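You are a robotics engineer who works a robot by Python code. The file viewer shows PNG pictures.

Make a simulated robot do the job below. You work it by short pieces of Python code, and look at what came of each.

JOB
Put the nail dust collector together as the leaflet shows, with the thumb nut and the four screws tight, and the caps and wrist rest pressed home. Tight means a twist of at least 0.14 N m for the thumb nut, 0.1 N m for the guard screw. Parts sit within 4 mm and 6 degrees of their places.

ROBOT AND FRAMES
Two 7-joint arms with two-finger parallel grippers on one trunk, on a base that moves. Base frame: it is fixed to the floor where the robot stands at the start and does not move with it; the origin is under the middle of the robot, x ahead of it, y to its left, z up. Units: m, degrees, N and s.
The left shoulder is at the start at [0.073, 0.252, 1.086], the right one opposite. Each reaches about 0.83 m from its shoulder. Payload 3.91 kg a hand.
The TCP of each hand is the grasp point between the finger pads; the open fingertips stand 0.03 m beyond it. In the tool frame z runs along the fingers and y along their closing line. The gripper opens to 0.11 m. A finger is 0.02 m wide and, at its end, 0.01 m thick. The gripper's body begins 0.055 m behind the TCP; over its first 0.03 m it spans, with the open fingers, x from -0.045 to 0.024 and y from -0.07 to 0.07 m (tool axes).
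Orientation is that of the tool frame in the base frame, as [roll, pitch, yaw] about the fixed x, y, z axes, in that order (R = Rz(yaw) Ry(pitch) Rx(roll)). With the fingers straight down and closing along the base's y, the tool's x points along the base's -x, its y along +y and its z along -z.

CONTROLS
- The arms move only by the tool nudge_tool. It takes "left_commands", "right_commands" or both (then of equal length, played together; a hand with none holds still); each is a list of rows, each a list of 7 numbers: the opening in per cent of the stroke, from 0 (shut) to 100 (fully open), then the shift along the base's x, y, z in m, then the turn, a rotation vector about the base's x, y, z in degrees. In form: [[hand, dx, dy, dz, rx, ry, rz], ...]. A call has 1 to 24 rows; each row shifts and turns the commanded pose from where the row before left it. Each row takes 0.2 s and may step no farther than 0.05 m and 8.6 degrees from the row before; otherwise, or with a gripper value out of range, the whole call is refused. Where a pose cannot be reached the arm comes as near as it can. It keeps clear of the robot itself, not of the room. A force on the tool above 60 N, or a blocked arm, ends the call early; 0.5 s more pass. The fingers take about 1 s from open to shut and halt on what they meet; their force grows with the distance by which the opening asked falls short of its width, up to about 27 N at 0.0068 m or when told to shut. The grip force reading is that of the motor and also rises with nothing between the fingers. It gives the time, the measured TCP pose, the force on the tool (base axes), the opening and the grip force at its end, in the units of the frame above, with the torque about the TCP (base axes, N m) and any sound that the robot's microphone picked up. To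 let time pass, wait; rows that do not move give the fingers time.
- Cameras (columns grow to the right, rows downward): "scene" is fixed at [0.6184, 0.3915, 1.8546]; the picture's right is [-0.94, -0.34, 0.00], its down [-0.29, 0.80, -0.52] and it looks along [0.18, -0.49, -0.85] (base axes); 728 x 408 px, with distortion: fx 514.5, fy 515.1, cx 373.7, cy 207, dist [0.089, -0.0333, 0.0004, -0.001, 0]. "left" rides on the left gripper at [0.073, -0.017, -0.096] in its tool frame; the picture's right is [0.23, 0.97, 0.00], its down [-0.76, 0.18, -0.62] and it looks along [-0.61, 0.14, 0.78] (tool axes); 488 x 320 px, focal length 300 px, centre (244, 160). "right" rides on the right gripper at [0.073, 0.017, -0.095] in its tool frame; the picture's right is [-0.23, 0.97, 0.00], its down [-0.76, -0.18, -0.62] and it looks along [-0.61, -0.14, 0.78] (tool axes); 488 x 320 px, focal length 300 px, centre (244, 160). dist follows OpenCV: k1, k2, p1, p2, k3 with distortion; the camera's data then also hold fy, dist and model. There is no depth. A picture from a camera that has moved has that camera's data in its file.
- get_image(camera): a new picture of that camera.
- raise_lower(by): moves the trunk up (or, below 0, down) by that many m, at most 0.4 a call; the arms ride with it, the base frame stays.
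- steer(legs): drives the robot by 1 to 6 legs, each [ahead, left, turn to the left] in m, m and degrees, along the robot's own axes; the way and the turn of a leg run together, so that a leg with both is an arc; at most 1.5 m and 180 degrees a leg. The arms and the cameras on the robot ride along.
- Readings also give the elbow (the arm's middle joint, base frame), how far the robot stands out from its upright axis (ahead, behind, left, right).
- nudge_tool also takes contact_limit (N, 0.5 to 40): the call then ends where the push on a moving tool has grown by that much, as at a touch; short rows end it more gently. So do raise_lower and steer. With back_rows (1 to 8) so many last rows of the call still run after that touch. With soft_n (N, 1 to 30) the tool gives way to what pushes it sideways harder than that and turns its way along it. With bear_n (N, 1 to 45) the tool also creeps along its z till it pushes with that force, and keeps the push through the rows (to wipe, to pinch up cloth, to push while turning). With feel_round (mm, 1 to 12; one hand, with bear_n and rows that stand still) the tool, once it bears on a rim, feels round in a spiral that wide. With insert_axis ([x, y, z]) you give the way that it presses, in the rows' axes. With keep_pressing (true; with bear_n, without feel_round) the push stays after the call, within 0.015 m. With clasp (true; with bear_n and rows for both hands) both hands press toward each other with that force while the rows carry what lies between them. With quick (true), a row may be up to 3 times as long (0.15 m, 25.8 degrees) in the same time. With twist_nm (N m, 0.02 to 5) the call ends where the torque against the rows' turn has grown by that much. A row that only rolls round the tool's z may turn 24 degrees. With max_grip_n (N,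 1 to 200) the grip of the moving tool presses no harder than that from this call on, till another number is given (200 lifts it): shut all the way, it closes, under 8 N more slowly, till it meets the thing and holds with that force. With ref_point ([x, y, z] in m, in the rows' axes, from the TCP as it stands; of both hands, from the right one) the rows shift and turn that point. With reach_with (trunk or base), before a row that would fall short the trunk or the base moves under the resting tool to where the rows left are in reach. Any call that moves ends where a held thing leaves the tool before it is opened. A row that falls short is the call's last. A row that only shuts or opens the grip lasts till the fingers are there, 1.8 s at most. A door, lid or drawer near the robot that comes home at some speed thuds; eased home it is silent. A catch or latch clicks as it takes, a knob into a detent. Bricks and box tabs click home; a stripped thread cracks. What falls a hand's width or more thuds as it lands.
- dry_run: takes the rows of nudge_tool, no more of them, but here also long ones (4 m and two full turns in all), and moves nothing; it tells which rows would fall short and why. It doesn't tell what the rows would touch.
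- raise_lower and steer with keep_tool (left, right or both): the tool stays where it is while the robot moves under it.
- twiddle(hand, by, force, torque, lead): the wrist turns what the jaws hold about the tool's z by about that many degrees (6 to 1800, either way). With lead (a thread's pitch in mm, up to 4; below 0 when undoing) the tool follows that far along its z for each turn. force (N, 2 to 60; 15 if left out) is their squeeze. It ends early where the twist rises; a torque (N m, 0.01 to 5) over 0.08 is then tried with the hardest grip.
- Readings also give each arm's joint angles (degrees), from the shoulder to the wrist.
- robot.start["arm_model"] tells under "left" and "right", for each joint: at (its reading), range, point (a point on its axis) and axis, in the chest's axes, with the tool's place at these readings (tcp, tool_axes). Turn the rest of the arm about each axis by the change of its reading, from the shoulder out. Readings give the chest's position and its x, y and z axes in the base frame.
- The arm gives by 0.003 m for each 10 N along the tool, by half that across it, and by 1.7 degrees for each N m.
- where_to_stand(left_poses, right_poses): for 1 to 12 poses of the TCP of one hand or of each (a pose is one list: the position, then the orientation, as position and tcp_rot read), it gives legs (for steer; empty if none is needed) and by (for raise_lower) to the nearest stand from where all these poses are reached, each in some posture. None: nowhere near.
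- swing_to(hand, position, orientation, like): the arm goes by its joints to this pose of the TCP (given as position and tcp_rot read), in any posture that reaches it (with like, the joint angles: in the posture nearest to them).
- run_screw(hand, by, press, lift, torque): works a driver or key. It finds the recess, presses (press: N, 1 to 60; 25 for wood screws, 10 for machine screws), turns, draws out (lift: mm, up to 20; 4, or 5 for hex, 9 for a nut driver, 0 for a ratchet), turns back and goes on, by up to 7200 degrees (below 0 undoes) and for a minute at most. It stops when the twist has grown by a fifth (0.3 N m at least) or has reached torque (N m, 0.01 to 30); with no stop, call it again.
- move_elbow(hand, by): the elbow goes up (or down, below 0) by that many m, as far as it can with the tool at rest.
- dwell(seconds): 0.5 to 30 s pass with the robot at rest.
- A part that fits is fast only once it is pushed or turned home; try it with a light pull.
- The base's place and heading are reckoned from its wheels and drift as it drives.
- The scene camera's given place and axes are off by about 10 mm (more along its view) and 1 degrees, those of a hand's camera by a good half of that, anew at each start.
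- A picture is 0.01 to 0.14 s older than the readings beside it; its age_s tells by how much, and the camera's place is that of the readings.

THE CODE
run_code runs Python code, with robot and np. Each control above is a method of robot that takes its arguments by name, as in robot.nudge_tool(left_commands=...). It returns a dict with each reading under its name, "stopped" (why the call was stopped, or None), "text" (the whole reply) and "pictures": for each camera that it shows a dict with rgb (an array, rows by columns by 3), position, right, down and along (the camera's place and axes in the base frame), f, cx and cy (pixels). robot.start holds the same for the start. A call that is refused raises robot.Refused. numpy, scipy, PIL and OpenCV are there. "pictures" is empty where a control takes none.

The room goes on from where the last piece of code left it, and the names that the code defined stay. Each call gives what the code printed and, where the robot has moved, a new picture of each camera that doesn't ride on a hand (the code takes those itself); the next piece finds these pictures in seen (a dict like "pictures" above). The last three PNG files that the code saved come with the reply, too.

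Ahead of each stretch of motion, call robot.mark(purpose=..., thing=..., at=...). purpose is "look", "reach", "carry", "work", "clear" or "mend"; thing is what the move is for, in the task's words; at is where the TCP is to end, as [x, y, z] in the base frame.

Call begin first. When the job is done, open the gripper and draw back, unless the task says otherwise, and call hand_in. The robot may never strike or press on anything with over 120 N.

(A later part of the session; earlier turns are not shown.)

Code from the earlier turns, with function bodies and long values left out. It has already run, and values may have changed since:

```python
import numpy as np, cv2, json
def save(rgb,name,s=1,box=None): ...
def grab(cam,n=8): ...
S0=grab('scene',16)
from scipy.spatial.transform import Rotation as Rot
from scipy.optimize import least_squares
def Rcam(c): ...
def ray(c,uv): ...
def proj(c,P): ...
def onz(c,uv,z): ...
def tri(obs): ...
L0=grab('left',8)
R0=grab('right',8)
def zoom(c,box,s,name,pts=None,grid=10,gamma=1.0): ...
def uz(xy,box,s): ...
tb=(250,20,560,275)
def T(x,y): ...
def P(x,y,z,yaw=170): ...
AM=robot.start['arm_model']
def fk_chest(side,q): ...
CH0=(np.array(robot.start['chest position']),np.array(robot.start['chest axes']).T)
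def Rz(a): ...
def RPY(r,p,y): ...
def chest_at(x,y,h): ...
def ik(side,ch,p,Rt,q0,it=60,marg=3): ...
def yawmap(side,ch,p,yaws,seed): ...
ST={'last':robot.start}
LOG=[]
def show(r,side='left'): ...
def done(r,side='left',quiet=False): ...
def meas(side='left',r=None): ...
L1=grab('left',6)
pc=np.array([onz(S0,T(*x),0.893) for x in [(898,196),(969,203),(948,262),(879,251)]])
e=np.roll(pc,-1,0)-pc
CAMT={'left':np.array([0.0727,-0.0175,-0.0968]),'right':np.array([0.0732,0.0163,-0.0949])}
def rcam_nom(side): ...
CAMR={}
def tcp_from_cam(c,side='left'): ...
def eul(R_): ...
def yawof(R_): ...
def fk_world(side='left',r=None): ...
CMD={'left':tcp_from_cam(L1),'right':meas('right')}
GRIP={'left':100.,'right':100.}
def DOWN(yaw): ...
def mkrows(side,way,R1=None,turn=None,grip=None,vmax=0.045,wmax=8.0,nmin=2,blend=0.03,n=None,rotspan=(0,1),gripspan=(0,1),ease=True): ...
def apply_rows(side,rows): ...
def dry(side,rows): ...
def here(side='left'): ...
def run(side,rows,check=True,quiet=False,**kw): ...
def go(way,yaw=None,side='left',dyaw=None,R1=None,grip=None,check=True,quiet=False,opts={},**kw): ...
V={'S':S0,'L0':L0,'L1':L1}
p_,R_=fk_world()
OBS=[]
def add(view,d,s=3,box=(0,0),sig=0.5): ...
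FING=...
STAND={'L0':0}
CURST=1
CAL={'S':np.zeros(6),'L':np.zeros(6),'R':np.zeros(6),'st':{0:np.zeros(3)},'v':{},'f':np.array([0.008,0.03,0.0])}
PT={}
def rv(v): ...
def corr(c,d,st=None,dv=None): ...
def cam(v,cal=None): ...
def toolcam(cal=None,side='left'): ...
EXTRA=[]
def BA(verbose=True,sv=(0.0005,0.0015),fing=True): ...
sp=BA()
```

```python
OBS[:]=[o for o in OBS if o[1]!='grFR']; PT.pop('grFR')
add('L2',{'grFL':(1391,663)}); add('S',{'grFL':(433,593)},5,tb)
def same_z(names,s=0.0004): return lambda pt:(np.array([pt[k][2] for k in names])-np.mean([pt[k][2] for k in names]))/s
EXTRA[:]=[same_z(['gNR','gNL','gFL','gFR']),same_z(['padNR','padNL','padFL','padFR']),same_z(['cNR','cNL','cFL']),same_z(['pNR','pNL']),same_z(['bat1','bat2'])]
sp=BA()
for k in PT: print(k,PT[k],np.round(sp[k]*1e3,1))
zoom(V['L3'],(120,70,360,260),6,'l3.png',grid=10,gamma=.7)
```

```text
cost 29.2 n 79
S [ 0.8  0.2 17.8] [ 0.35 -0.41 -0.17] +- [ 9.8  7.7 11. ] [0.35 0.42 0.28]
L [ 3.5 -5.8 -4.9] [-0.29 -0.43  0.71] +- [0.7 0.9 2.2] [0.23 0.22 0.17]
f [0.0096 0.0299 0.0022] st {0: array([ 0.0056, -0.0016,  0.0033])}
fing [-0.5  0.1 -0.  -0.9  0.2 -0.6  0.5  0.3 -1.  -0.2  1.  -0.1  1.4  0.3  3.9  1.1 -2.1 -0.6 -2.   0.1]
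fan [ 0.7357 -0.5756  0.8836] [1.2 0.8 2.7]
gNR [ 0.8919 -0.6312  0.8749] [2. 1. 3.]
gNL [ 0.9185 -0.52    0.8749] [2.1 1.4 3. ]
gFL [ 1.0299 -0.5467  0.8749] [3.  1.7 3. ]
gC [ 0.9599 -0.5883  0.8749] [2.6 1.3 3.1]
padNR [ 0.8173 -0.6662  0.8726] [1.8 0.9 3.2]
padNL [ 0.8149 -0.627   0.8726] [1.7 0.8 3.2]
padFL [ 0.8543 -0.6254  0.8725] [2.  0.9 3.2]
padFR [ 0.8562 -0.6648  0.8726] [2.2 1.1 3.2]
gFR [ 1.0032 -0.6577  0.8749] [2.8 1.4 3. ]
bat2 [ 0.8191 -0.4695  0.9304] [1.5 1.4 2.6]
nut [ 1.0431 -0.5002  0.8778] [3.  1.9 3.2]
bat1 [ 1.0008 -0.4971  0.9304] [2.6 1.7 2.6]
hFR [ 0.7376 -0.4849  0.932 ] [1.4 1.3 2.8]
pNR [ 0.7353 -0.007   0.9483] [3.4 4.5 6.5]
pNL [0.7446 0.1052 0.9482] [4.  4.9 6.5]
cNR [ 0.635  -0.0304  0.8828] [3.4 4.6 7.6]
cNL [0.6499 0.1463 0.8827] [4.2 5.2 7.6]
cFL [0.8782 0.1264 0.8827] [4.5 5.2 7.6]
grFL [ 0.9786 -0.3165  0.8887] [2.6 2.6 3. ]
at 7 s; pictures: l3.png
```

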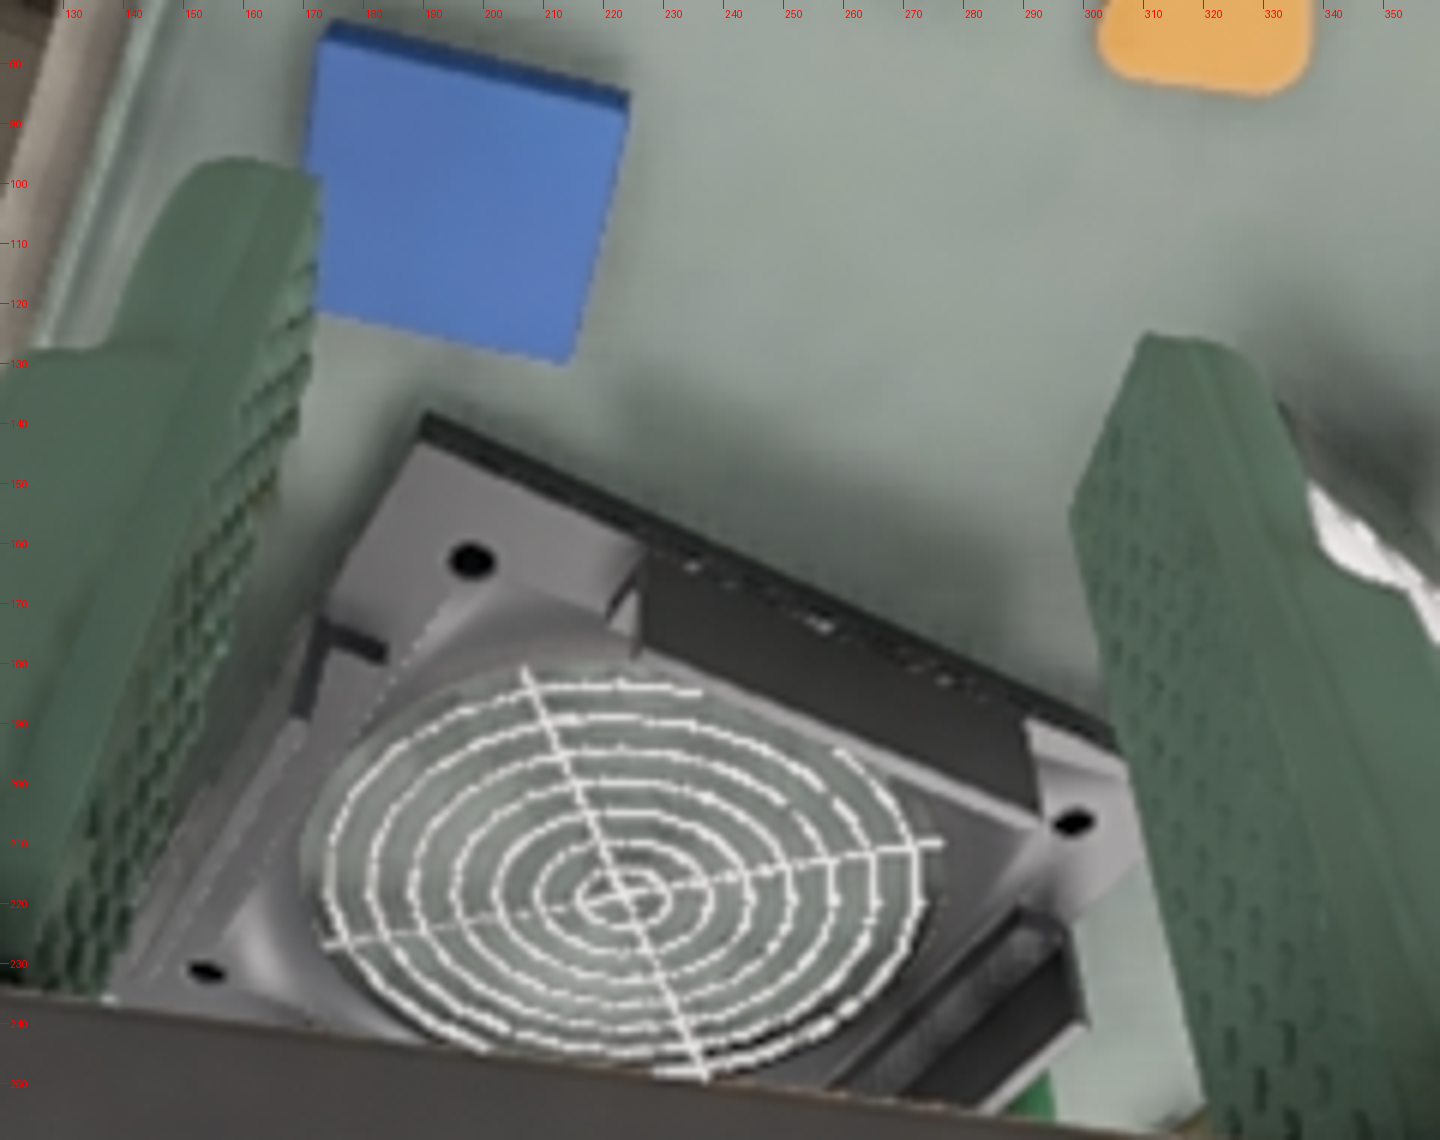

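```python
CMD['left']=(here()[0],CMD['left'][1])
robot.mark(purpose='reach',thing='blue pad',at=[0.836,-0.646,0.90])
r=go([[.828,-.641,.96],[.8357,-.6459,.928]],yaw=182.8,grip=52)
V['L4']=grab('left',6); c=cam(V['L4']); zoom(c,(0,0,488,320),3,'l.png',grid=20,pts=proj(c,[PT[k] for k in PT if k[:3]=='pad' or k[0]=='g' or k=='bat2']))
```

```text
t 7.9 stopped: None
  left position=[0.8357, -0.6435, 0.9294] tcp_rot=[179.6, -0.3, -177.1] wrist_force=[-1.1, -0.1, -0.1] torque=[0.0, -0.02, 0.01] width=0.0568 grasp_force=0.0 joint angles=[130.3, 45.4, -100.3, 74.2, -82.3, 88.9, -92.1] elbow=[0.7817, -0.3411, 1.125]
  >> left joints allow a turn about the tool's z of: [80.0, -260.0]
  cam-tcp [ 0.8359 -0.6436  0.9297] yaw 182.8 minus cmd mm [0.2 2.3 1.7] deg [0.28 0.39 0.01]
at 8 s; pictures: scene, l.png
```

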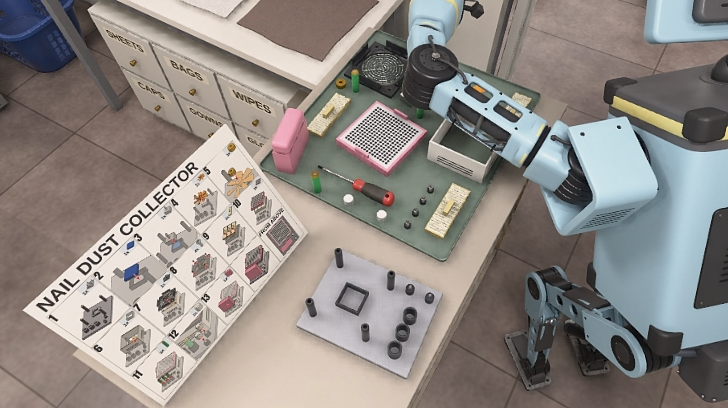

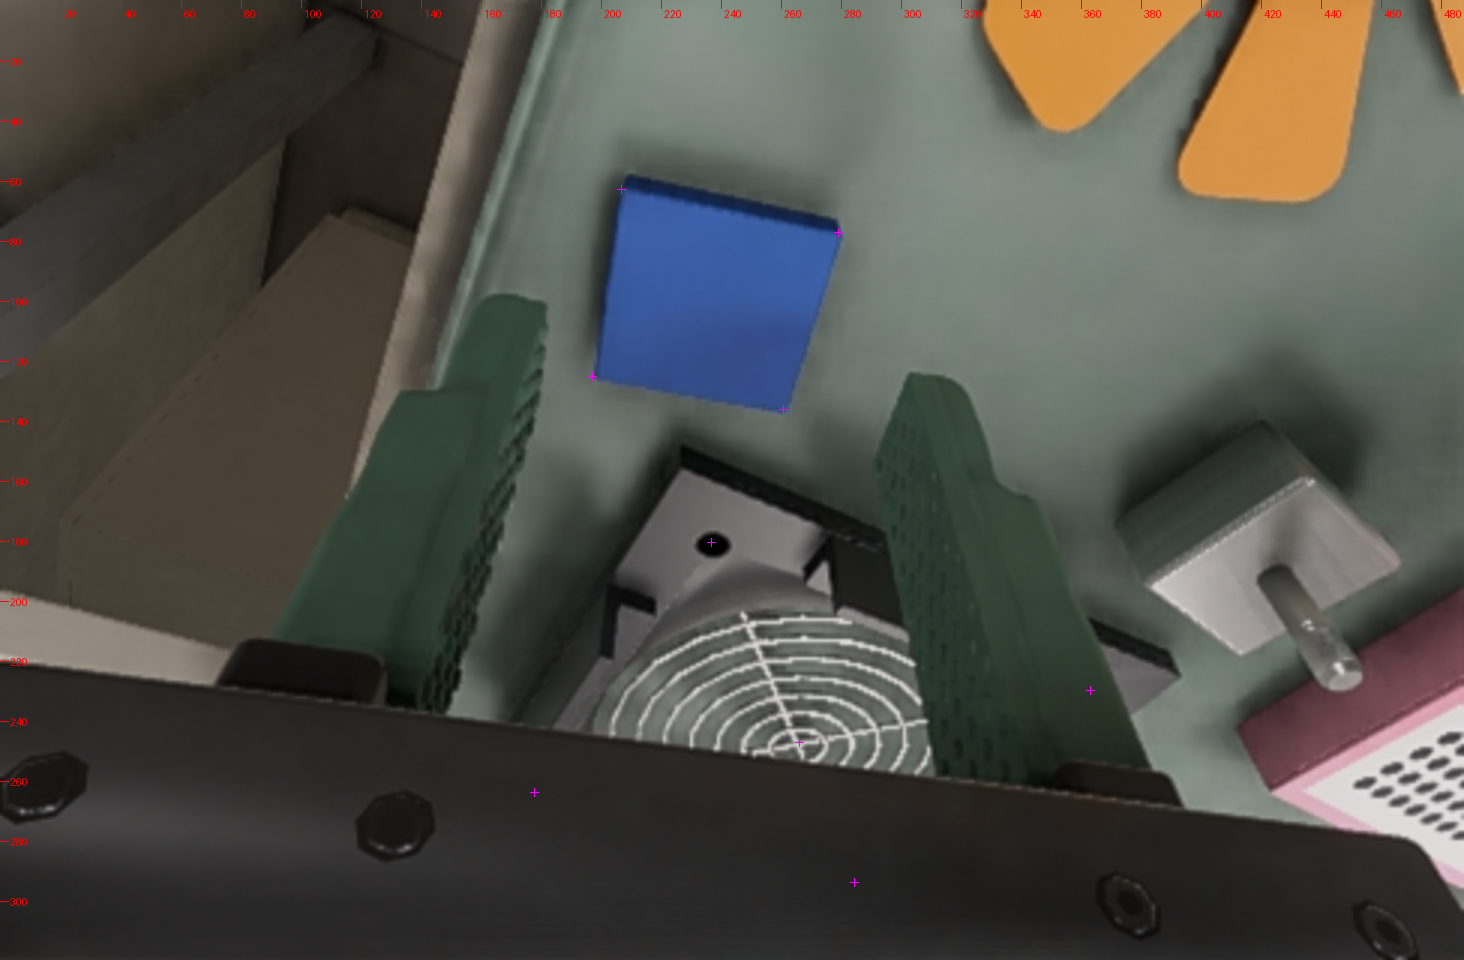

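```python
add('L4',{'padNR':(623,188),'padNL':(841,234),'padFL':(786,412),'padFR':(595,378),'gNR':(712,544),'gC':(799,744),'mT':(1342,676),'mA':(1148,586),'mB':(1311,479),'mC':(1402,562),'mD':(1241,655)})
add('S',{'mT':(808,327)},5,tb,0.7)
FING+=[(0.0568,1,1,(908,374)),(0.0568,1,-1,(875,459)),(0.0568,-1,1,(546,302))]
sp=BA()
padc=np.mean([PT[k] for k in PT if k[:3]=='pad'],0); print(padc,PT['mT'],sp['mT'])
c=cam('L4'); print(onz(c,uz((628,175),(0,0),3),padc[2]-.005),PT['padNR'],onz(c,uz((837,220),(0,0),3),padc[2]-.005),PT['padNL'])
print(here()[0])
```

```text
cost 33.2 n 98
S [-0.2  0.4 18.5] [ 0.33 -0.37 -0.26] +- [9.5 7.7 9.9] [0.35 0.4  0.27]
L [ 3.2 -5.9 -3.3] [-0.32 -0.31  0.65] +- [0.5 0.8 1.8] [0.19 0.17 0.16]
f [0.0094 0.0299 0.0015] st {0: array([ 0.0043, -0.0029,  0.0029])}
fing [-0.4 -0.1 -0.1 -1.3 -0.1 -0.5  0.3  0.1 -0.7 -0.3  0.5 -0.1  1.   0.1  4.6  1.1 -2.9 -0.7 -2.7 -0.2  1.3 -0.1  0.4  1.2 -0.4  0.6]
[ 0.836  -0.6454  0.8726] [ 0.8589 -0.5139  0.915 ] [0.0015 0.0017 0.0021]
[ 0.8167 -0.6655  0.8676] [ 0.8174 -0.6658  0.8726] [ 0.815  -0.627   0.8676] [ 0.8154 -0.6267  0.8725]
[ 0.8359 -0.6436  0.9297]
at 8 s; pictures: none, as the robot has not moved
```

```python
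def sync(side='left'): CMD[side]=(here(side)[0],CMD[side][1])
r=go([[.836,-.6465,.915],[.836,-.6465,.892]],grip=47,vmax=0.004,opts=dict(contact_limit=3))
V['L5']=grab('left',4); c=cam(V['L5']); zoom(c,(120,40,380,260),5,'l.png',grid=20,pts=proj(c,[PT[k] for k in PT if k[:3]=='pad' or k[0]=='g' or k=='bat2']))
```

```text
t 11.0 stopped: stopped in row 12 (left hand): the force on the tool changed by as much as was asked; the commanded pose now lies on the row's line, as far along as the tool got
  left position=[0.837, -0.6478, 0.8936] tcp_rot=[179.7, -0.4, -177.3] wrist_force=[0.0, 0.7, -0.5] torque=[0.0, -0.02, 0.02] width=0.0524 grasp_force=0.0 joint angles=[126.7, 45.1, -100.6, 73.9, -83.9, 85.2, -92.1] elbow=[0.7797, -0.3453, 1.1076]
  >> left joints allow a turn about the tool's z of: [80.0, -260.0] | stopped in row 12 (left hand): the force on the tool changed by as much as was asked; the commanded pose now lies on the row's line, as far along as the tool got
  cam-tcp [ 0.8374 -0.6472  0.8943] yaw 182.8 minus cmd mm [ 1.4 -0.7  2.3] deg [0.05 0.29 0.  ]
at 11 s; pictures: scene, l.png
```

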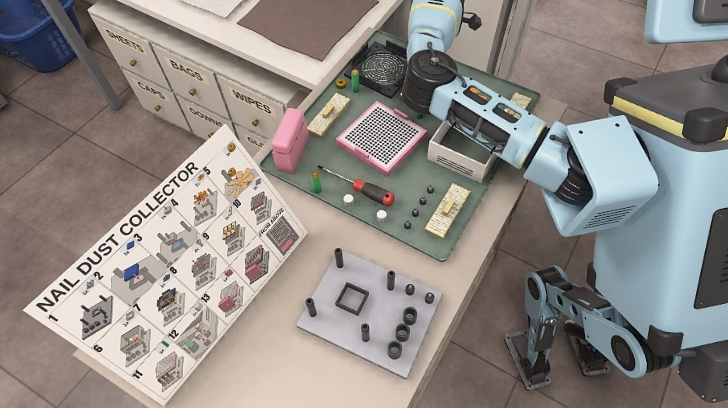

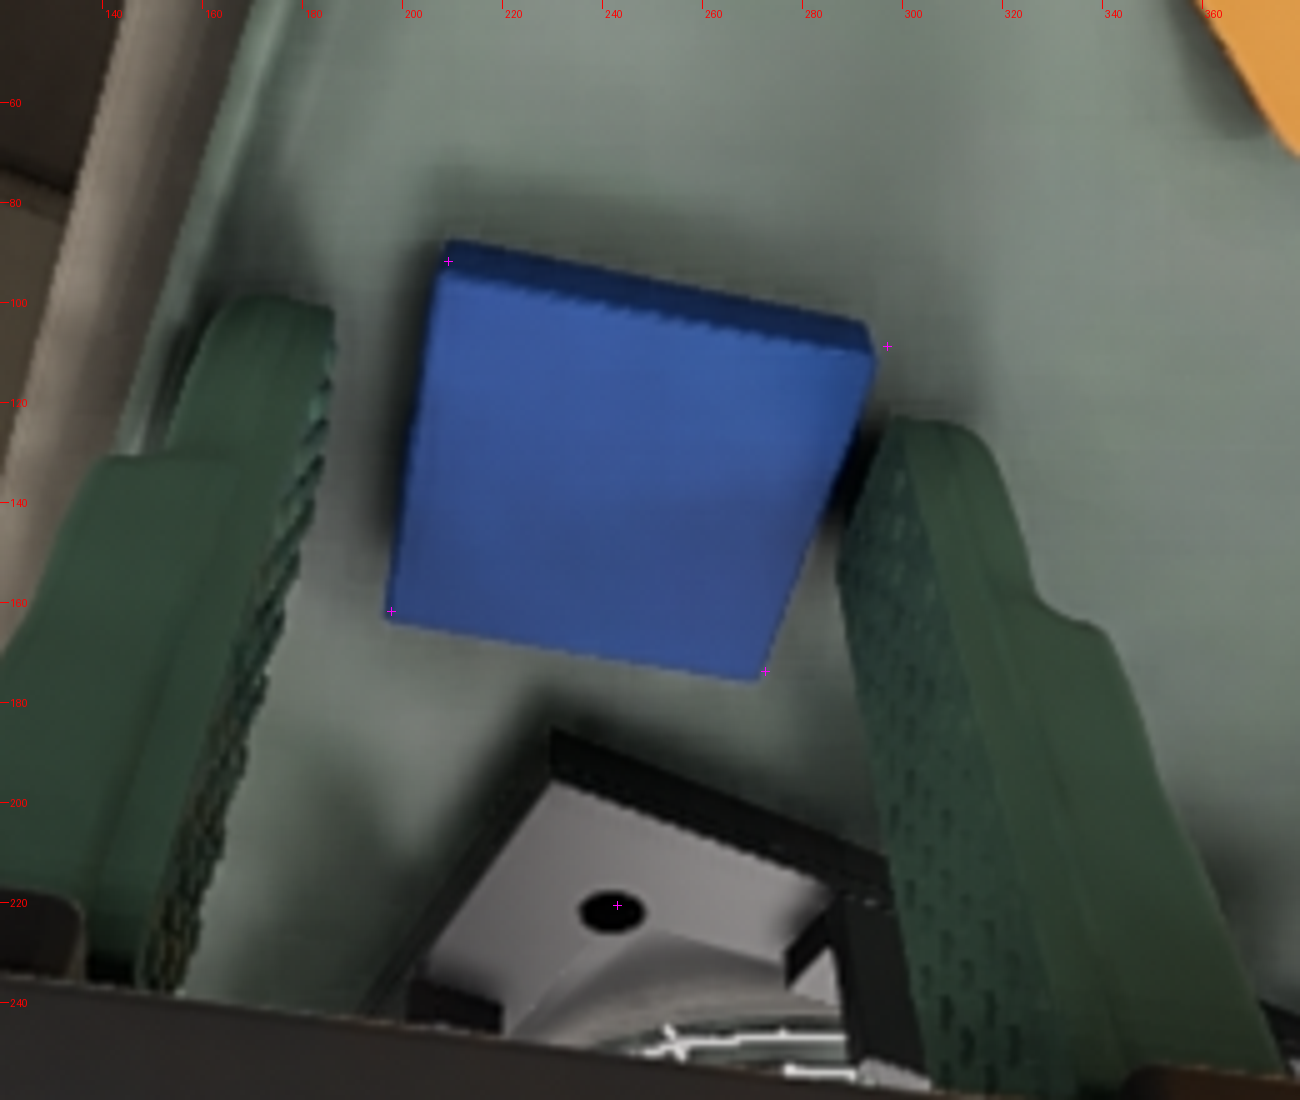

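```python
def fuse(c,r,side='left'):
    a=tcp_from_cam(c,side); b=meas(side,r); f=fk_world(side,r); w=[.4,.4,.2]
    p_=w[0]*a[0]+w[1]*b[0]+w[2]*f[0]; R_=Rot.from_matrix([a[1],b[1],f[1]]).mean(weights=w).as_matrix()
    return p_,R_
def fused(c,r,side='left'):
    p_,R_=fuse(c,r,side); o=dict(c); o['raw']=tcp_from_cam(c,side); o['tcp']=(p_,R_); o['position']=p_+R_@CAMT[side]; o['right'],o['down'],o['along']=(R_@CAMR[side]).T; o['r']={k:v for k,v in r.items() if k!='pictures'}; return o
for i,v in enumerate(['L1','L2','L3','L4','L5']):
    a=tcp_from_cam(V[v]); b=meas('left',LOG[i]); f=fk_world('left',LOG[i]); print(v,np.round((a[0]-b[0])*1e3,1),np.round((f[0]-b[0])*1e3,1),np.round(np.degrees(Rot.from_matrix(a[1]@b[1].T).as_rotvec()),2),np.round(np.degrees(Rot.from_matrix(f[1]@b[1].T).as_rotvec()),2))
    V[v]=fused(V[v],LOG[i])
def here(side='left'):
    c=robot.get_image(camera=side)['pictures'][side]; return fuse(c,ST['last'],side)
def snap(name,side='left',n=5):
    V[name]=fused(grab(side,n),ST['last'],side); STAND[name]=CURST; return cam(V[name]) if side=='left' else V[name]
def rel(d,side='left'): return CMD[side][0]+np.array(d,float)
def grip(g,side='left',n=1,**kw):
    return run(side,[[float(g),0,0,0,0,0,0]]*n,check=False,**kw)
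add('L5',{'padNR':(440,272),'padNL':(877,355),'padFL':(760,681),'padFR':(385,619),'gNR':(612,912)},5,(120,40))
sync()
r=run('left',[[47,-.001,.0015,.0015,0,0,0],[0,0,0,0,0,0,0]],check=False,max_grip_n=12)
c=snap('L6'); zoom(c,(120,40,380,260),5,'l.png',grid=20)
```

```text
L1 [ 1.2 -0.4 -0.8] [ 0.5  0.1 -0.3] [-0.12  0.1   0.03] [-0.05  0.04  0.05]
L2 [ 0.1  0.1 -0.9] [-0.3  0.  -1.4] [-0.08  0.23  0.05] [-0.    0.03  0.02]
L3 [-0.1 -0.3 -1. ] [ 0.9 -0.2 -0.8] [-0.03  0.1   0.08] [ 0.05 -0.    0.02]
L4 [ 0.2 -0.1  0.3] [ 1.1 -1.  -0.4] [-0.1   0.07 -0.09] [-0.07  0.01 -0.07]
L5 [0.4 0.6 0.7] [ 0.1 -0.1  0.1] [-0.23 -0.12  0.1 ] [-0.21 -0.15  0.09]
t 12.3 stopped: None
  left position=[0.8343, -0.6451, 0.8954] tcp_rot=[179.7, -0.4, -177.3] wrist_force=[-0.3, -0.5, 0.7] torque=[0.01, -0.01, 0.01] width=0.0394 grasp_force=9.7 joint angles=[126.9, 45.5, -100.6, 74.8, -83.9, 85.4, -91.6] elbow=[0.7821, -0.3413, 1.1087]
  >> left joints allow a turn about the tool's z of: [80.0, -260.0]
  cam-tcp [ 0.8349 -0.6456  0.8953] yaw 182.8 minus cmd mm [-1.2  0.5 -0. ] deg [ 0.17  0.05 -0.03]
at 12 s; pictures: scene, l.png
```

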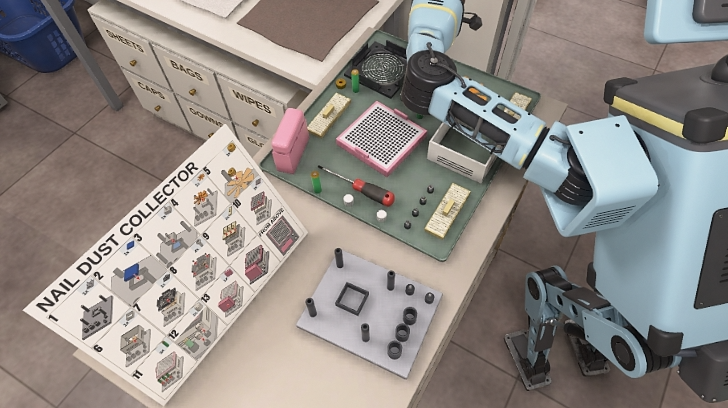

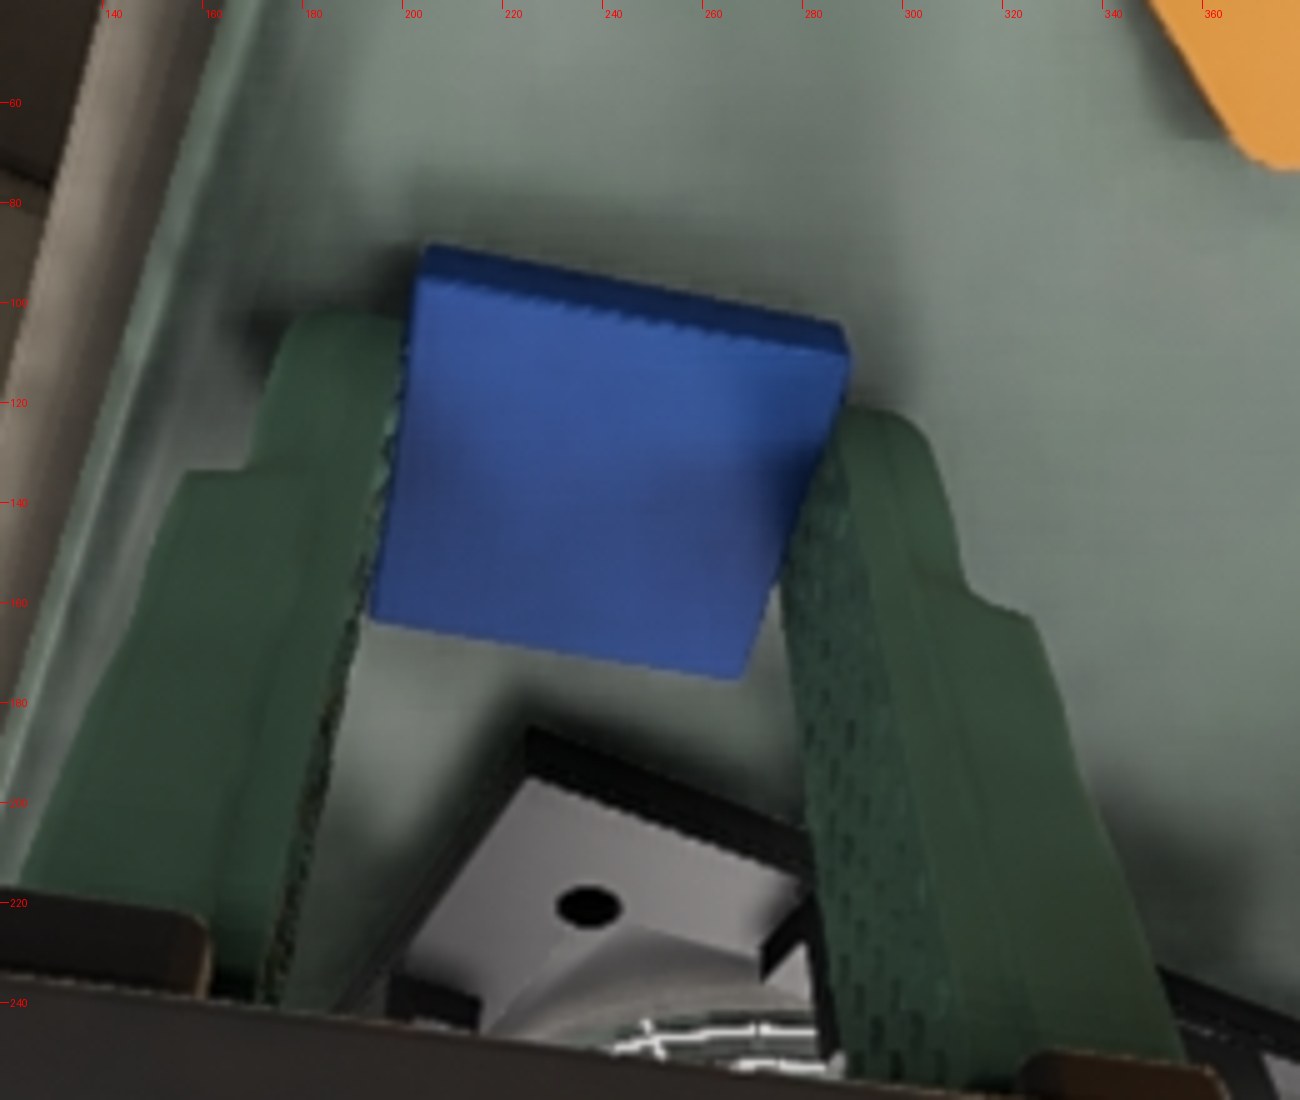

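```python
robot.mark(purpose='carry',thing='blue pad',at=[0.795,0.04,0.925])
r=go([[.835,-.645,.97],[.83,-.50,1.06]],yaw=225,blend=.05)
c=snap('L7'); zoom(c,(0,0,488,320),3,'l7.png',grid=20)
r=go([.81,-.26,1.06],yaw=250)
c=snap('L8'); zoom(c,(0,0,488,320),3,'l8.png',grid=20)
```

```text
t 14.4 stopped: None
  left position=[0.8286, -0.4985, 1.0602] tcp_rot=[179.9, 0.1, -135.1] wrist_force=[-0.6, -0.3, 0.4] torque=[-0.02, 0.0, 0.01] width=0.0394 grasp_force=10.1 joint angles=[147.6, 66.7, -96.1, 95.9, -77.3, 107.3, -47.4] elbow=[0.7851, -0.2084, 1.156]
  >> left joints allow a turn about the tool's z of: [120.0, -220.0]
  cam-tcp [ 0.8293 -0.4981  1.0601] yaw 225.0 minus cmd mm [-0.7  1.9  0.1] deg [ 0.07 -0.03  0.01]
Traceback (most recent call last):
  File "code19", line 5, in <module>
    r=go([.81,-.26,1.06],yaw=250)
  File "code11", line 79, in go
    return run(side,rows,check=check,quiet=quiet,**opts)
  File "code11", line 63, in run
    if 'every row is in reach' not in t: raise RuntimeError(t)
                                         ^^^^^^^^^^^^^^^^^^^^^
RuntimeError: left hand would fall short: row 5, 6, 7, 8 (row 5: joint 1, 6 at its end (1 is at the shoulder); short by 0.034 m and 3.0 degrees; another posture of the arm reaches the last pose; with reach_with the robot looks for a place from which the rows are in reach)
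at 14 s; pictures: scene, l7.png
```

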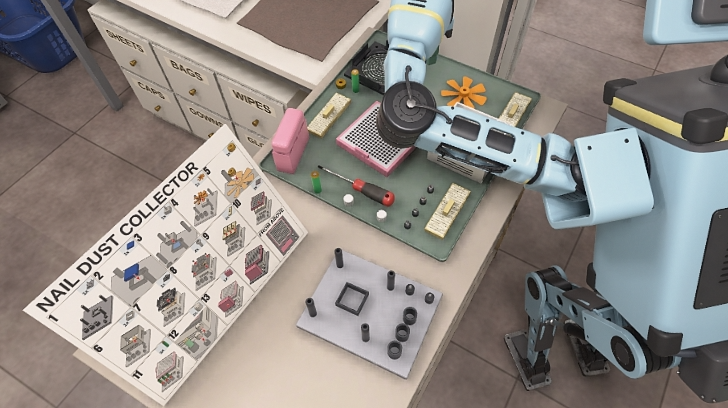

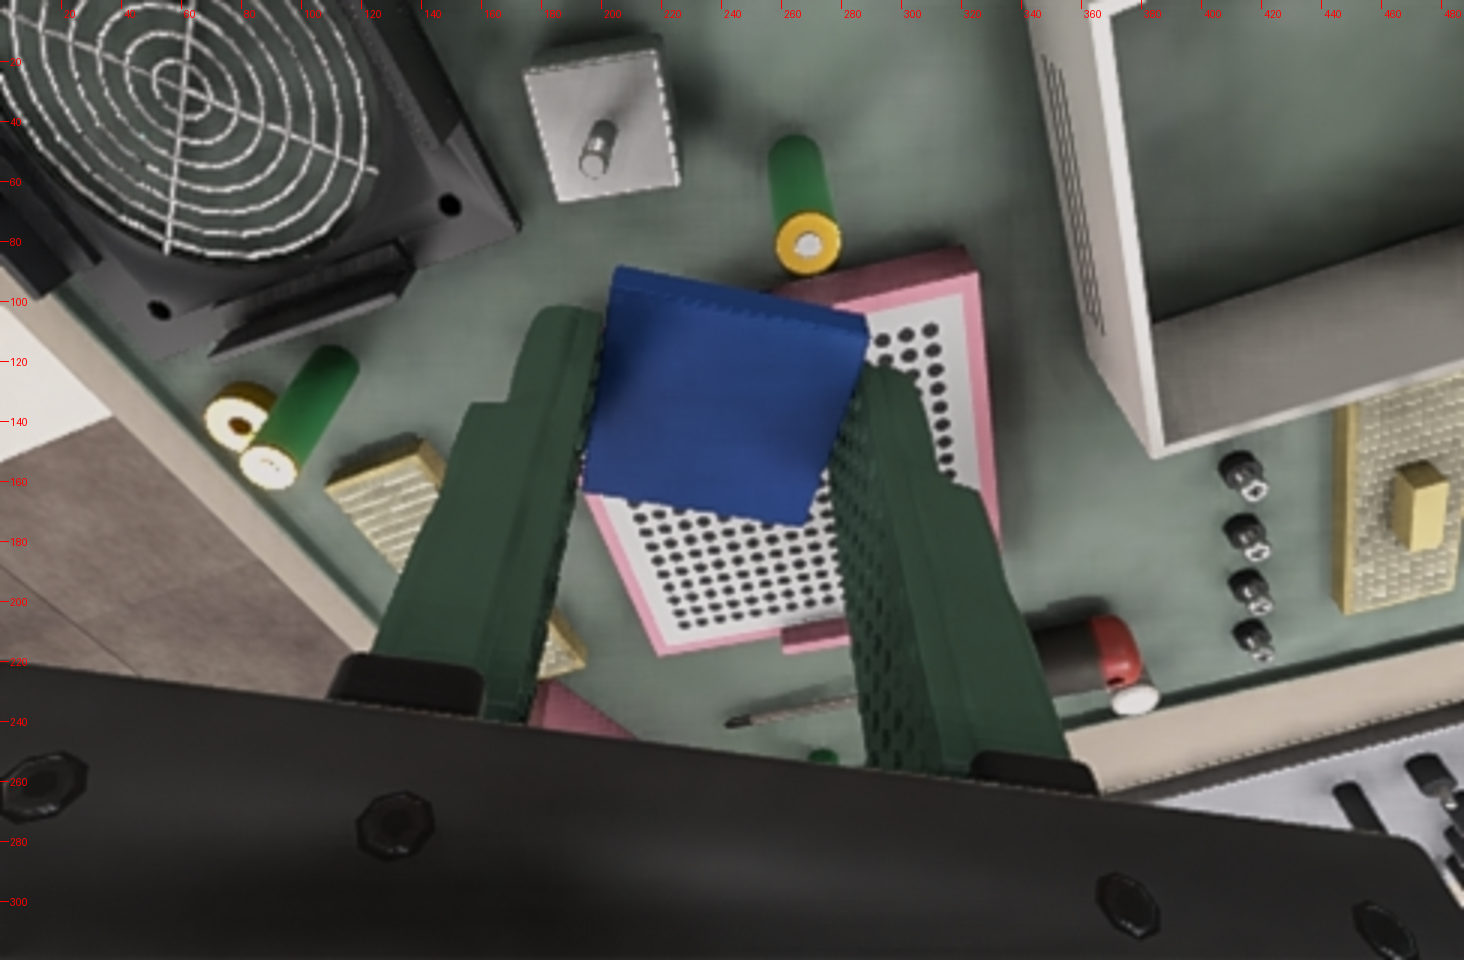

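```python
for z in (1.03,1.01,0.99):
  for x in (.81,.88,.95):
    rows=mkrows('left',[[x,-.38,z],[x,-.15,z],[.8,0.03,z]],yaw=None,turn=[0,0,39]) if False else mkrows('left',[[x,-.38,z],[x,-.15,z],[.8,0.03,z]],turn=[0,0,39])
    print(z,x,dry('left',rows)[:200])
print(ST['last']['text'])
```

```text
1.03 0.81 every row is in reach
1.03 0.88 every row is in reach
1.03 0.95 every row is in reach
1.01 0.81 every row is in reach
1.01 0.88 every row is in reach
1.01 0.95 every row is in reach
0.99 0.81 every row is in reach
0.99 0.88 every row is in reach
0.99 0.95 every row is in reach
time_s: 14.4
left_position: [0.8286, -0.4985, 1.0602]
left_tcp_rot: [179.9, 0.1, -135.1]
left_wrist_force: [-0.6, -0.3, 0.4]
left_torque: [-0.02, 0.0, 0.01]
left_width: 0.0394
left_grasp_force: 10.1
left_joint angles: [147.6, 66.7, -96.1, 95.9, -77.3, 107.3, -47.4]
left_elbow: [0.7851, -0.2084, 1.156]
right_position: [0.1675, -0.7525, 1.207]
right_tcp_rot: [-180.0, 0.0, 123.1]
right_wrist_force: [-0.1, 0.2, -1.2]
right_torque: [-0.01, 0.03, 0.0]
right_width: 0.1101
right_grasp_force: 0.1
right_joint angles: [27.9, 135.6, 41.1, 111.8, 145.6, -97.1, 44.5]
right_elbow: [-0.1243, -0.6723, 1.3315]
left joints allow a turn about the tool's z of: [120.0, -220.0]
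trunk travel left (down, up): [-0.351, 0.164]
robot x, y, heading: [0.2122, -0.3261, -57.1]
stands out: [0.542, 0.307, 0.613, 0.551]
chest position: [0.2425, -0.3714, 1.0952]
chest axes: [[0.4678, -0.7199, -0.5128], [0.8385, 0.5449, 0.0], [0.2794, -0.43, 0.8585]]
at 14 s; pictures: scene
```

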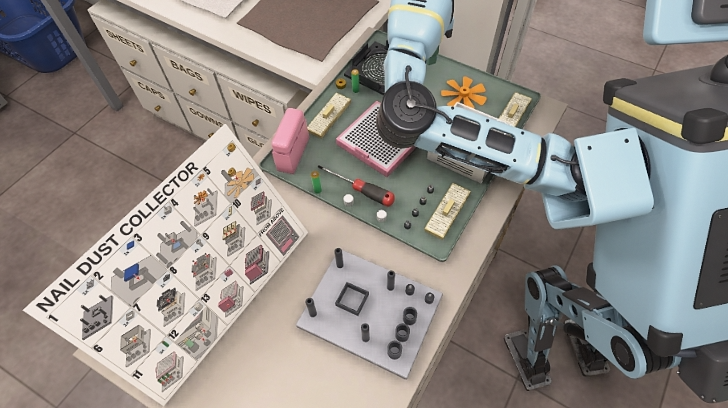

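```python
r=go([[.835,-.40,1.005],[.825,-.25,1.0]],yaw=250,blend=.05)
c=snap('L8'); zoom(c,(0,0,488,320),3,'l8.png',grid=20)
r=go([.803,-.03,1.0],yaw=264)
c=snap('L9'); zoom(c,(0,0,488,320),3,'l9.png',grid=20)
```

```text
t 16.6 stopped: None
  left position=[0.8231, -0.2485, 1.0006] tcp_rot=[179.7, 0.3, -109.9] wrist_force=[0.7, 0.2, 0.1] torque=[0.01, 0.03, -0.02] width=0.0394 grasp_force=10.0 joint angles=[132.1, 110.3, -79.0, 119.3, -82.6, 111.3, -43.0] elbow=[0.6861, 0.0014, 1.0764]
  >> left joints allow a turn about the tool's z of: [120.0, -210.0]
  cam-tcp [ 0.8231 -0.2491  1.0008] yaw 250.1 minus cmd mm [-1.9  0.9  0.8] deg [0.32 0.08 0.1 ]
t 18.6 stopped: None
  left position=[0.8005, -0.0273, 1.0] tcp_rot=[180.0, 0.3, -96.0] wrist_force=[0.4, 0.6, -0.2] torque=[0.0, 0.04, 0.01] width=0.0394 grasp_force=9.6 joint angles=[110.9, 143.3, -71.9, 110.4, -78.5, 98.7, -69.8] elbow=[0.5167, 0.0765, 1.1368]
  >> left joints allow a turn about the tool's z of: [100.0, -240.0]
  cam-tcp [ 0.8004 -0.028   0.9996] yaw 264.0 minus cmd mm [-2.6  2.  -0.4] deg [ 0.28 -0.02  0.01]
at 19 s; pictures: scene, l8.png, l9.png
```

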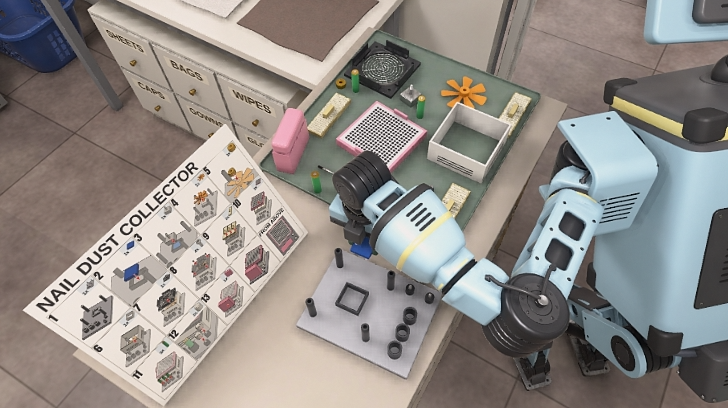

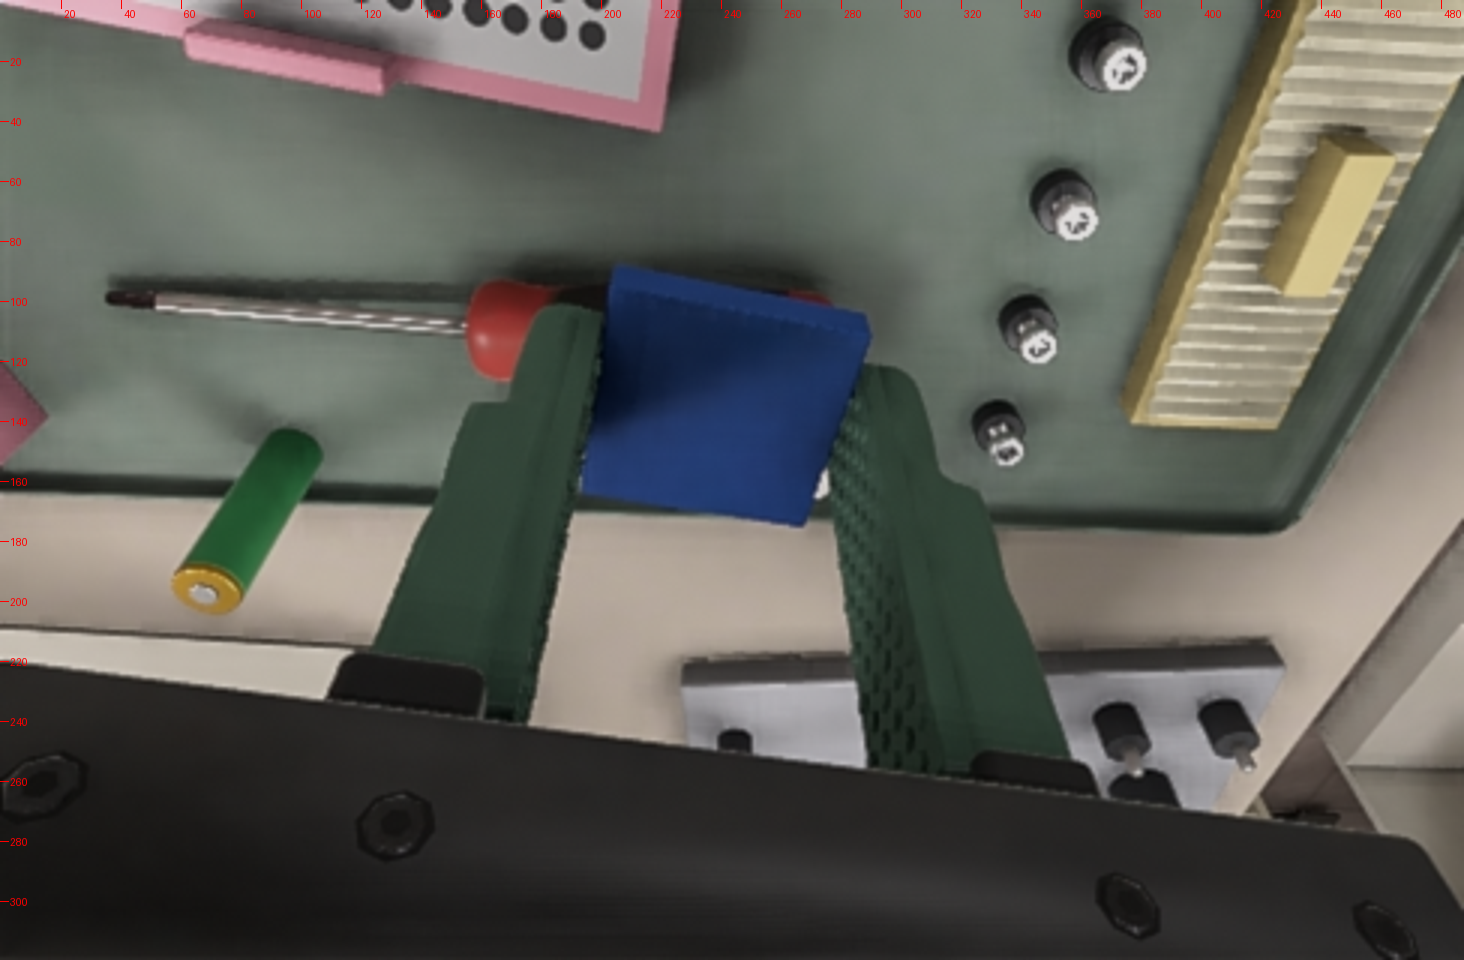

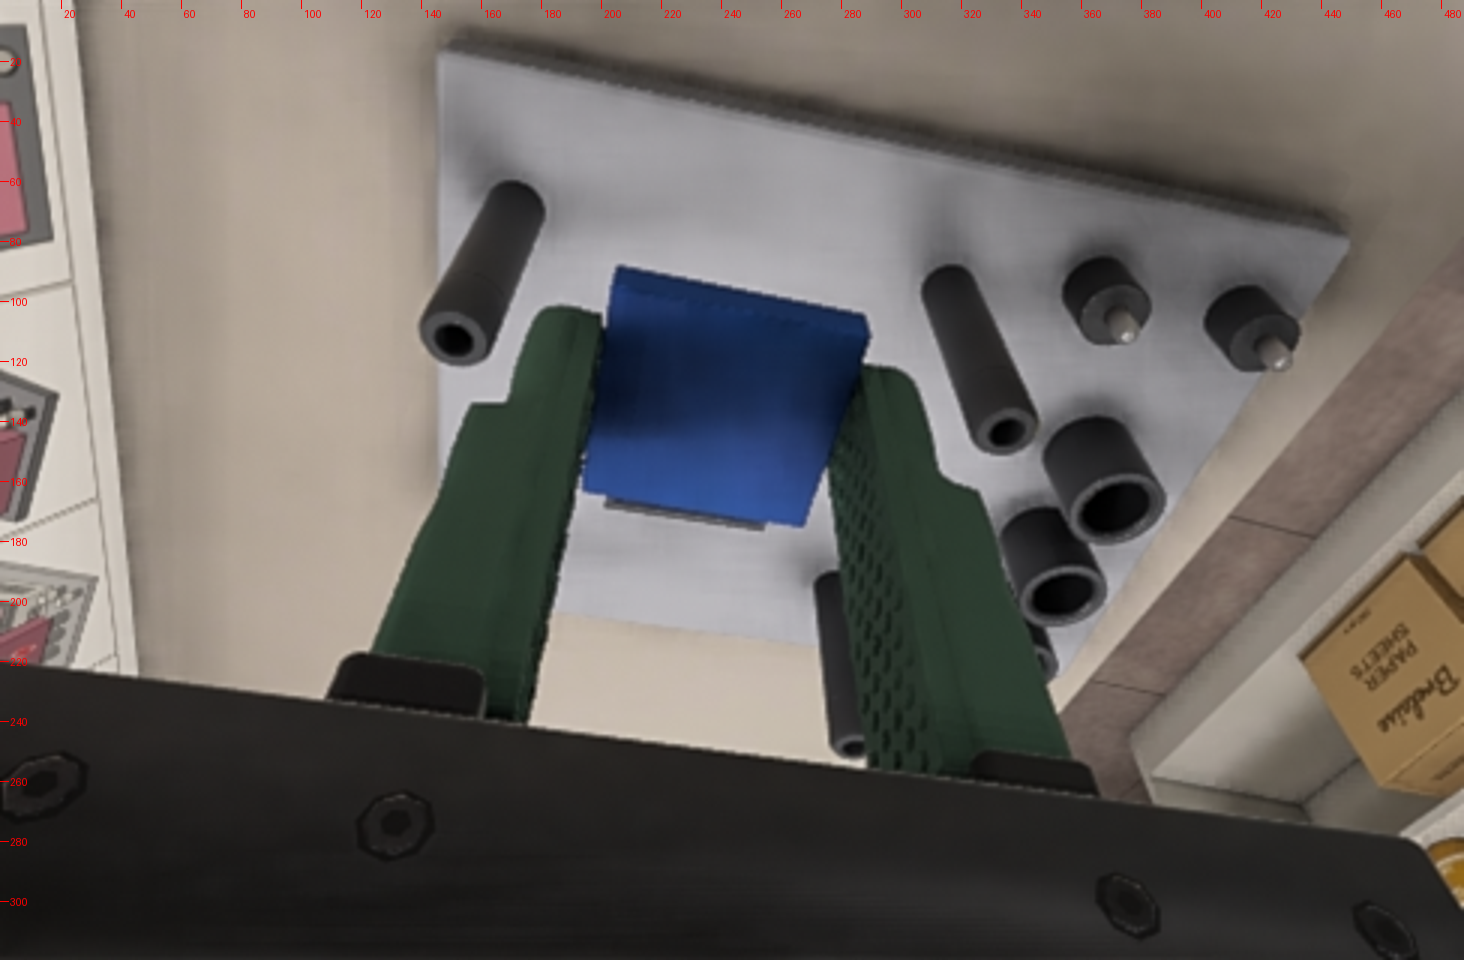

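```python
add('L7',{'gC':(186,91),'gNL':(450,205),'gFL':(160,310),'mT':(595,164),'mA':(525,72),'mB':(657,51),'mC':(679,183),'mD':(559,201),'bat2':(808,244),'nut':(240,426),'bat1':(268,468),'grFL':(660,655),'hFL':(1156,457),'grNR':(980,272),'s1':(1254,487),'s2':(1257,548),'s3':(1260,603),'cap2':(1135,699),'drvT':(726,723)})
add('L8',{'grNL':(661,132),'s1':(1125,68),'s2':(1076,220),'s3':(1038,346),'s4':(1007,450),'bat3':(203,594),'drvT':(106,298),'cFR':(682,685),'cNR':(1286,664),'pin1':(1247,766),'pin2':(1136,772)})
add('L9',{'cFR':(438,54),'cNR':(1351,240),'pFR':(455,340),'pNR':(1005,432),'pNL':(852,747),'pin1':(1278,364),'pin2':(1126,334),'so1':(1116,508),'so2':(1062,596)})
add('S',{'hFL':(897,605),'grNL':(687,762),'grNR':(886,553),'bat3':(325,770),'cap2':(659,970),'cap1':(493,890),'drvT':(340,733)},5,tb,0.6)
add('S',{'pin1':(1050,416),'pin2':(912,358),'so1':(911,546),'so2':(858,660),'so3':(803,783)},7,(280,235),0.6)
add('L0',{'pin1':(224,292),'pin2':(206,441),'so1':(456,429),'so2':(620,468),'so3':(777,506),'cFR':(83,838)},7,(110,90))
EXTRA[2]=same_z(['cNR','cNL','cFL','cFR']); EXTRA[3]=same_z(['pNR','pNL','pFR']); EXTRA[4]=same_z(['bat1','bat2','bat3'])
EXTRA+= [same_z(['s1','s2','s3']),same_z(['mA','mB','mC','mD']),same_z(['so1','so2','so3'])]
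sp=BA()
for k in PT: print(k,PT[k],np.round(sp[k]*1e3,1))
```

```text
cost 47.9 n 181
S [-2.8  0.7  3. ] [ 0.17 -0.41 -0.11] +- [4.5 4.1 3.8] [0.19 0.23 0.17]
L [ 3.3 -5.8 -3. ] [-0.25 -0.36  0.72] +- [0.4 0.7 1.4] [0.1  0.11 0.1 ]
f [0.0094 0.0299 0.0014] st {0: array([0.0001, 0.0022, 0.0041])}
S [('padFL', [-0.3, -1.6])]
fing [-0.5  0.1 -0.1 -1.1 -0.1 -0.7  0.4  0.  -0.7 -0.2  0.5 -0.2  1.   0.   4.5  1.2 -2.9 -0.8 -2.7 -0.2  1.2 -0.2  0.3  1.2 -0.4  0.7]
fan [ 0.737  -0.5752  0.8819] [0.7 0.5 1.9]
gNR [ 0.894 -0.631  0.873] [1.2 0.5 1.8]
gNL [ 0.9209 -0.5193  0.873 ] [1.  0.8 1.8]
gFL [ 1.0327 -0.5462  0.873 ] [1.5 0.9 1.9]
gC [ 0.9629 -0.5878  0.8724] [1.2 0.7 1.9]
padNR [ 0.8183 -0.6661  0.8715] [1.  0.4 2. ]
padNL [ 0.8164 -0.6269  0.8713] [0.9 0.5 1.9]
padFL [ 0.8558 -0.625   0.8715] [1.1 0.5 1.9]
padFR [ 0.8576 -0.6644  0.8714] [1.2 0.5 2. ]
gFR [ 1.0059 -0.6576  0.8729] [1.6 0.8 1.9]
bat2 [ 0.821  -0.4687  0.9287] [0.7 0.7 1.7]
nut [ 1.0475 -0.4993  0.8756] [1.6 1.  2.1]
bat1 [ 1.004  -0.4963  0.9286] [1.2 0.9 1.7]
hFR [ 0.739  -0.4844  0.9304] [0.9 0.9 2.1]
pNR [ 0.7374 -0.0044  0.94  ] [0.7 1.1 1.7]
pNL [0.7477 0.1105 0.9399] [0.9 1.5 1.7]
cNR [ 0.6349 -0.0287  0.8721] [0.9 1.  1.8]
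cNL [0.6507 0.1524 0.872 ] [1.3 1.5 1.9]
cFL [0.8841 0.132  0.8721] [1.4 1.8 1.9]
grFL [ 0.9829 -0.3142  0.8863] [1.1 1.2 1.9]
mT [ 0.8603 -0.5133  0.914 ] [0.8 0.7 1.7]
pFR [ 0.8515 -0.0147  0.9401] [0.7 1.2 1.8]
mA [ 0.8698 -0.5384  0.8865] [0.9 0.7 1.7]
mB [ 0.8351 -0.5228  0.8864] [0.7 0.7 1.7]
mC [ 0.8503 -0.4887  0.8863] [0.8 0.8 1.7]
mD [ 0.8853 -0.5043  0.8863] [0.9 0.8 1.7]
hFL [ 0.7636 -0.3479  0.9305] [0.6 1.2 1.9]
grNR [ 0.7858 -0.412   0.8862] [0.7 1.  2.1]
s1 [ 0.7301 -0.2624  0.8796] [0.7 1.  2.2]
s2 [ 0.7371 -0.2271  0.8796] [0.7 1.2 2.2]
s3 [ 0.7437 -0.1913  0.8795] [0.7 1.5 2.2]
cap2 [ 0.811  -0.1565  0.8812] [0.8 1.5 2. ]
drvT [ 0.999  -0.2353  0.8687] [1.1 1.2 2. ]
grNL [ 0.8359 -0.264   0.8843] [0.6 1.  2.5]
bat3 [ 0.9735 -0.1757  0.9286] [1.  1.3 1.7]
cFR [ 0.8684 -0.0487  0.872 ] [0.7 1.1 1.9]
pin1 [ 0.6565 -0.0053  0.8996] [0.9 1.1 1.8]
pin2 [ 0.6981 -0.0091  0.8997] [0.8 1.1 1.8]
so1 [0.6807 0.0442 0.9017] [0.9 1.2 1.8]
so2 [0.6839 0.0802 0.9018] [1.  1.3 1.8]
so3 [0.6873 0.1159 0.9017] [1.3 1.5 1.9]
at 19 s; pictures: none, as the robot has not moved
```

```python
PC=(PT['pFR']+PT['pNL'])/2; print(PC)
cs=cam('S')
for z in (.882,.886):
    kk=np.array([onz(cs,o[2],z) for o in OBS if o[0]=='S' and o[1][0]=='k']); print(z,kk.mean(0),np.linalg.norm(kk-np.roll(kk,1,0),axis=1))
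tc=toolcam()
pp=np.array([onz(tc,uz(x,(120,40),5),0.025) for x in [(417,277),(852,357),(740,680),(369,620)]]); print(pp,pp.mean(0))
sync()
r=go([[.7996,.04,.985],[.7996,.0479,.94]],yaw=264.9)
c=snap('L10'); zoom(c,(0,0,488,320),3,'l.png',grid=20,pts=proj(c,[PT[k] for k in PT if k[0] in 'pc' or k[:2]=='so']))
```

```text
[0.7996 0.0479 0.94  ]
0.882 [0.8001 0.0465 0.882 ] [0.0499 0.0489 0.0503 0.0507]
0.886 [0.7993 0.0479 0.886 ] [0.0497 0.0487 0.0501 0.0505]
[[ 0.0171 -0.0201  0.025 ]
 [ 0.0175  0.0197  0.025 ]
 [-0.0229  0.02    0.025 ]
 [-0.0229 -0.02    0.025 ]] [-0.0028 -0.0001  0.025 ]
t 19.9 stopped: None
  left position=[0.8012, 0.0481, 0.9413] tcp_rot=[179.7, 0.2, -95.4] wrist_force=[0.1, -0.5, -0.2] torque=[0.0, 0.0, -0.01] width=0.0394 grasp_force=10.1 joint angles=[115.7, 146.7, -83.7, 101.5, -85.5, 92.9, -83.2] elbow=[0.496, 0.0851, 1.117]
  >> left joints allow a turn about the tool's z of: [90.0, -250.0]
  cam-tcp [0.8002 0.0487 0.9408] yaw 264.7 minus cmd mm [0.6 0.8 0.8] deg [ 0.23  0.12 -0.23]
at 20 s; pictures: scene, l.png
```

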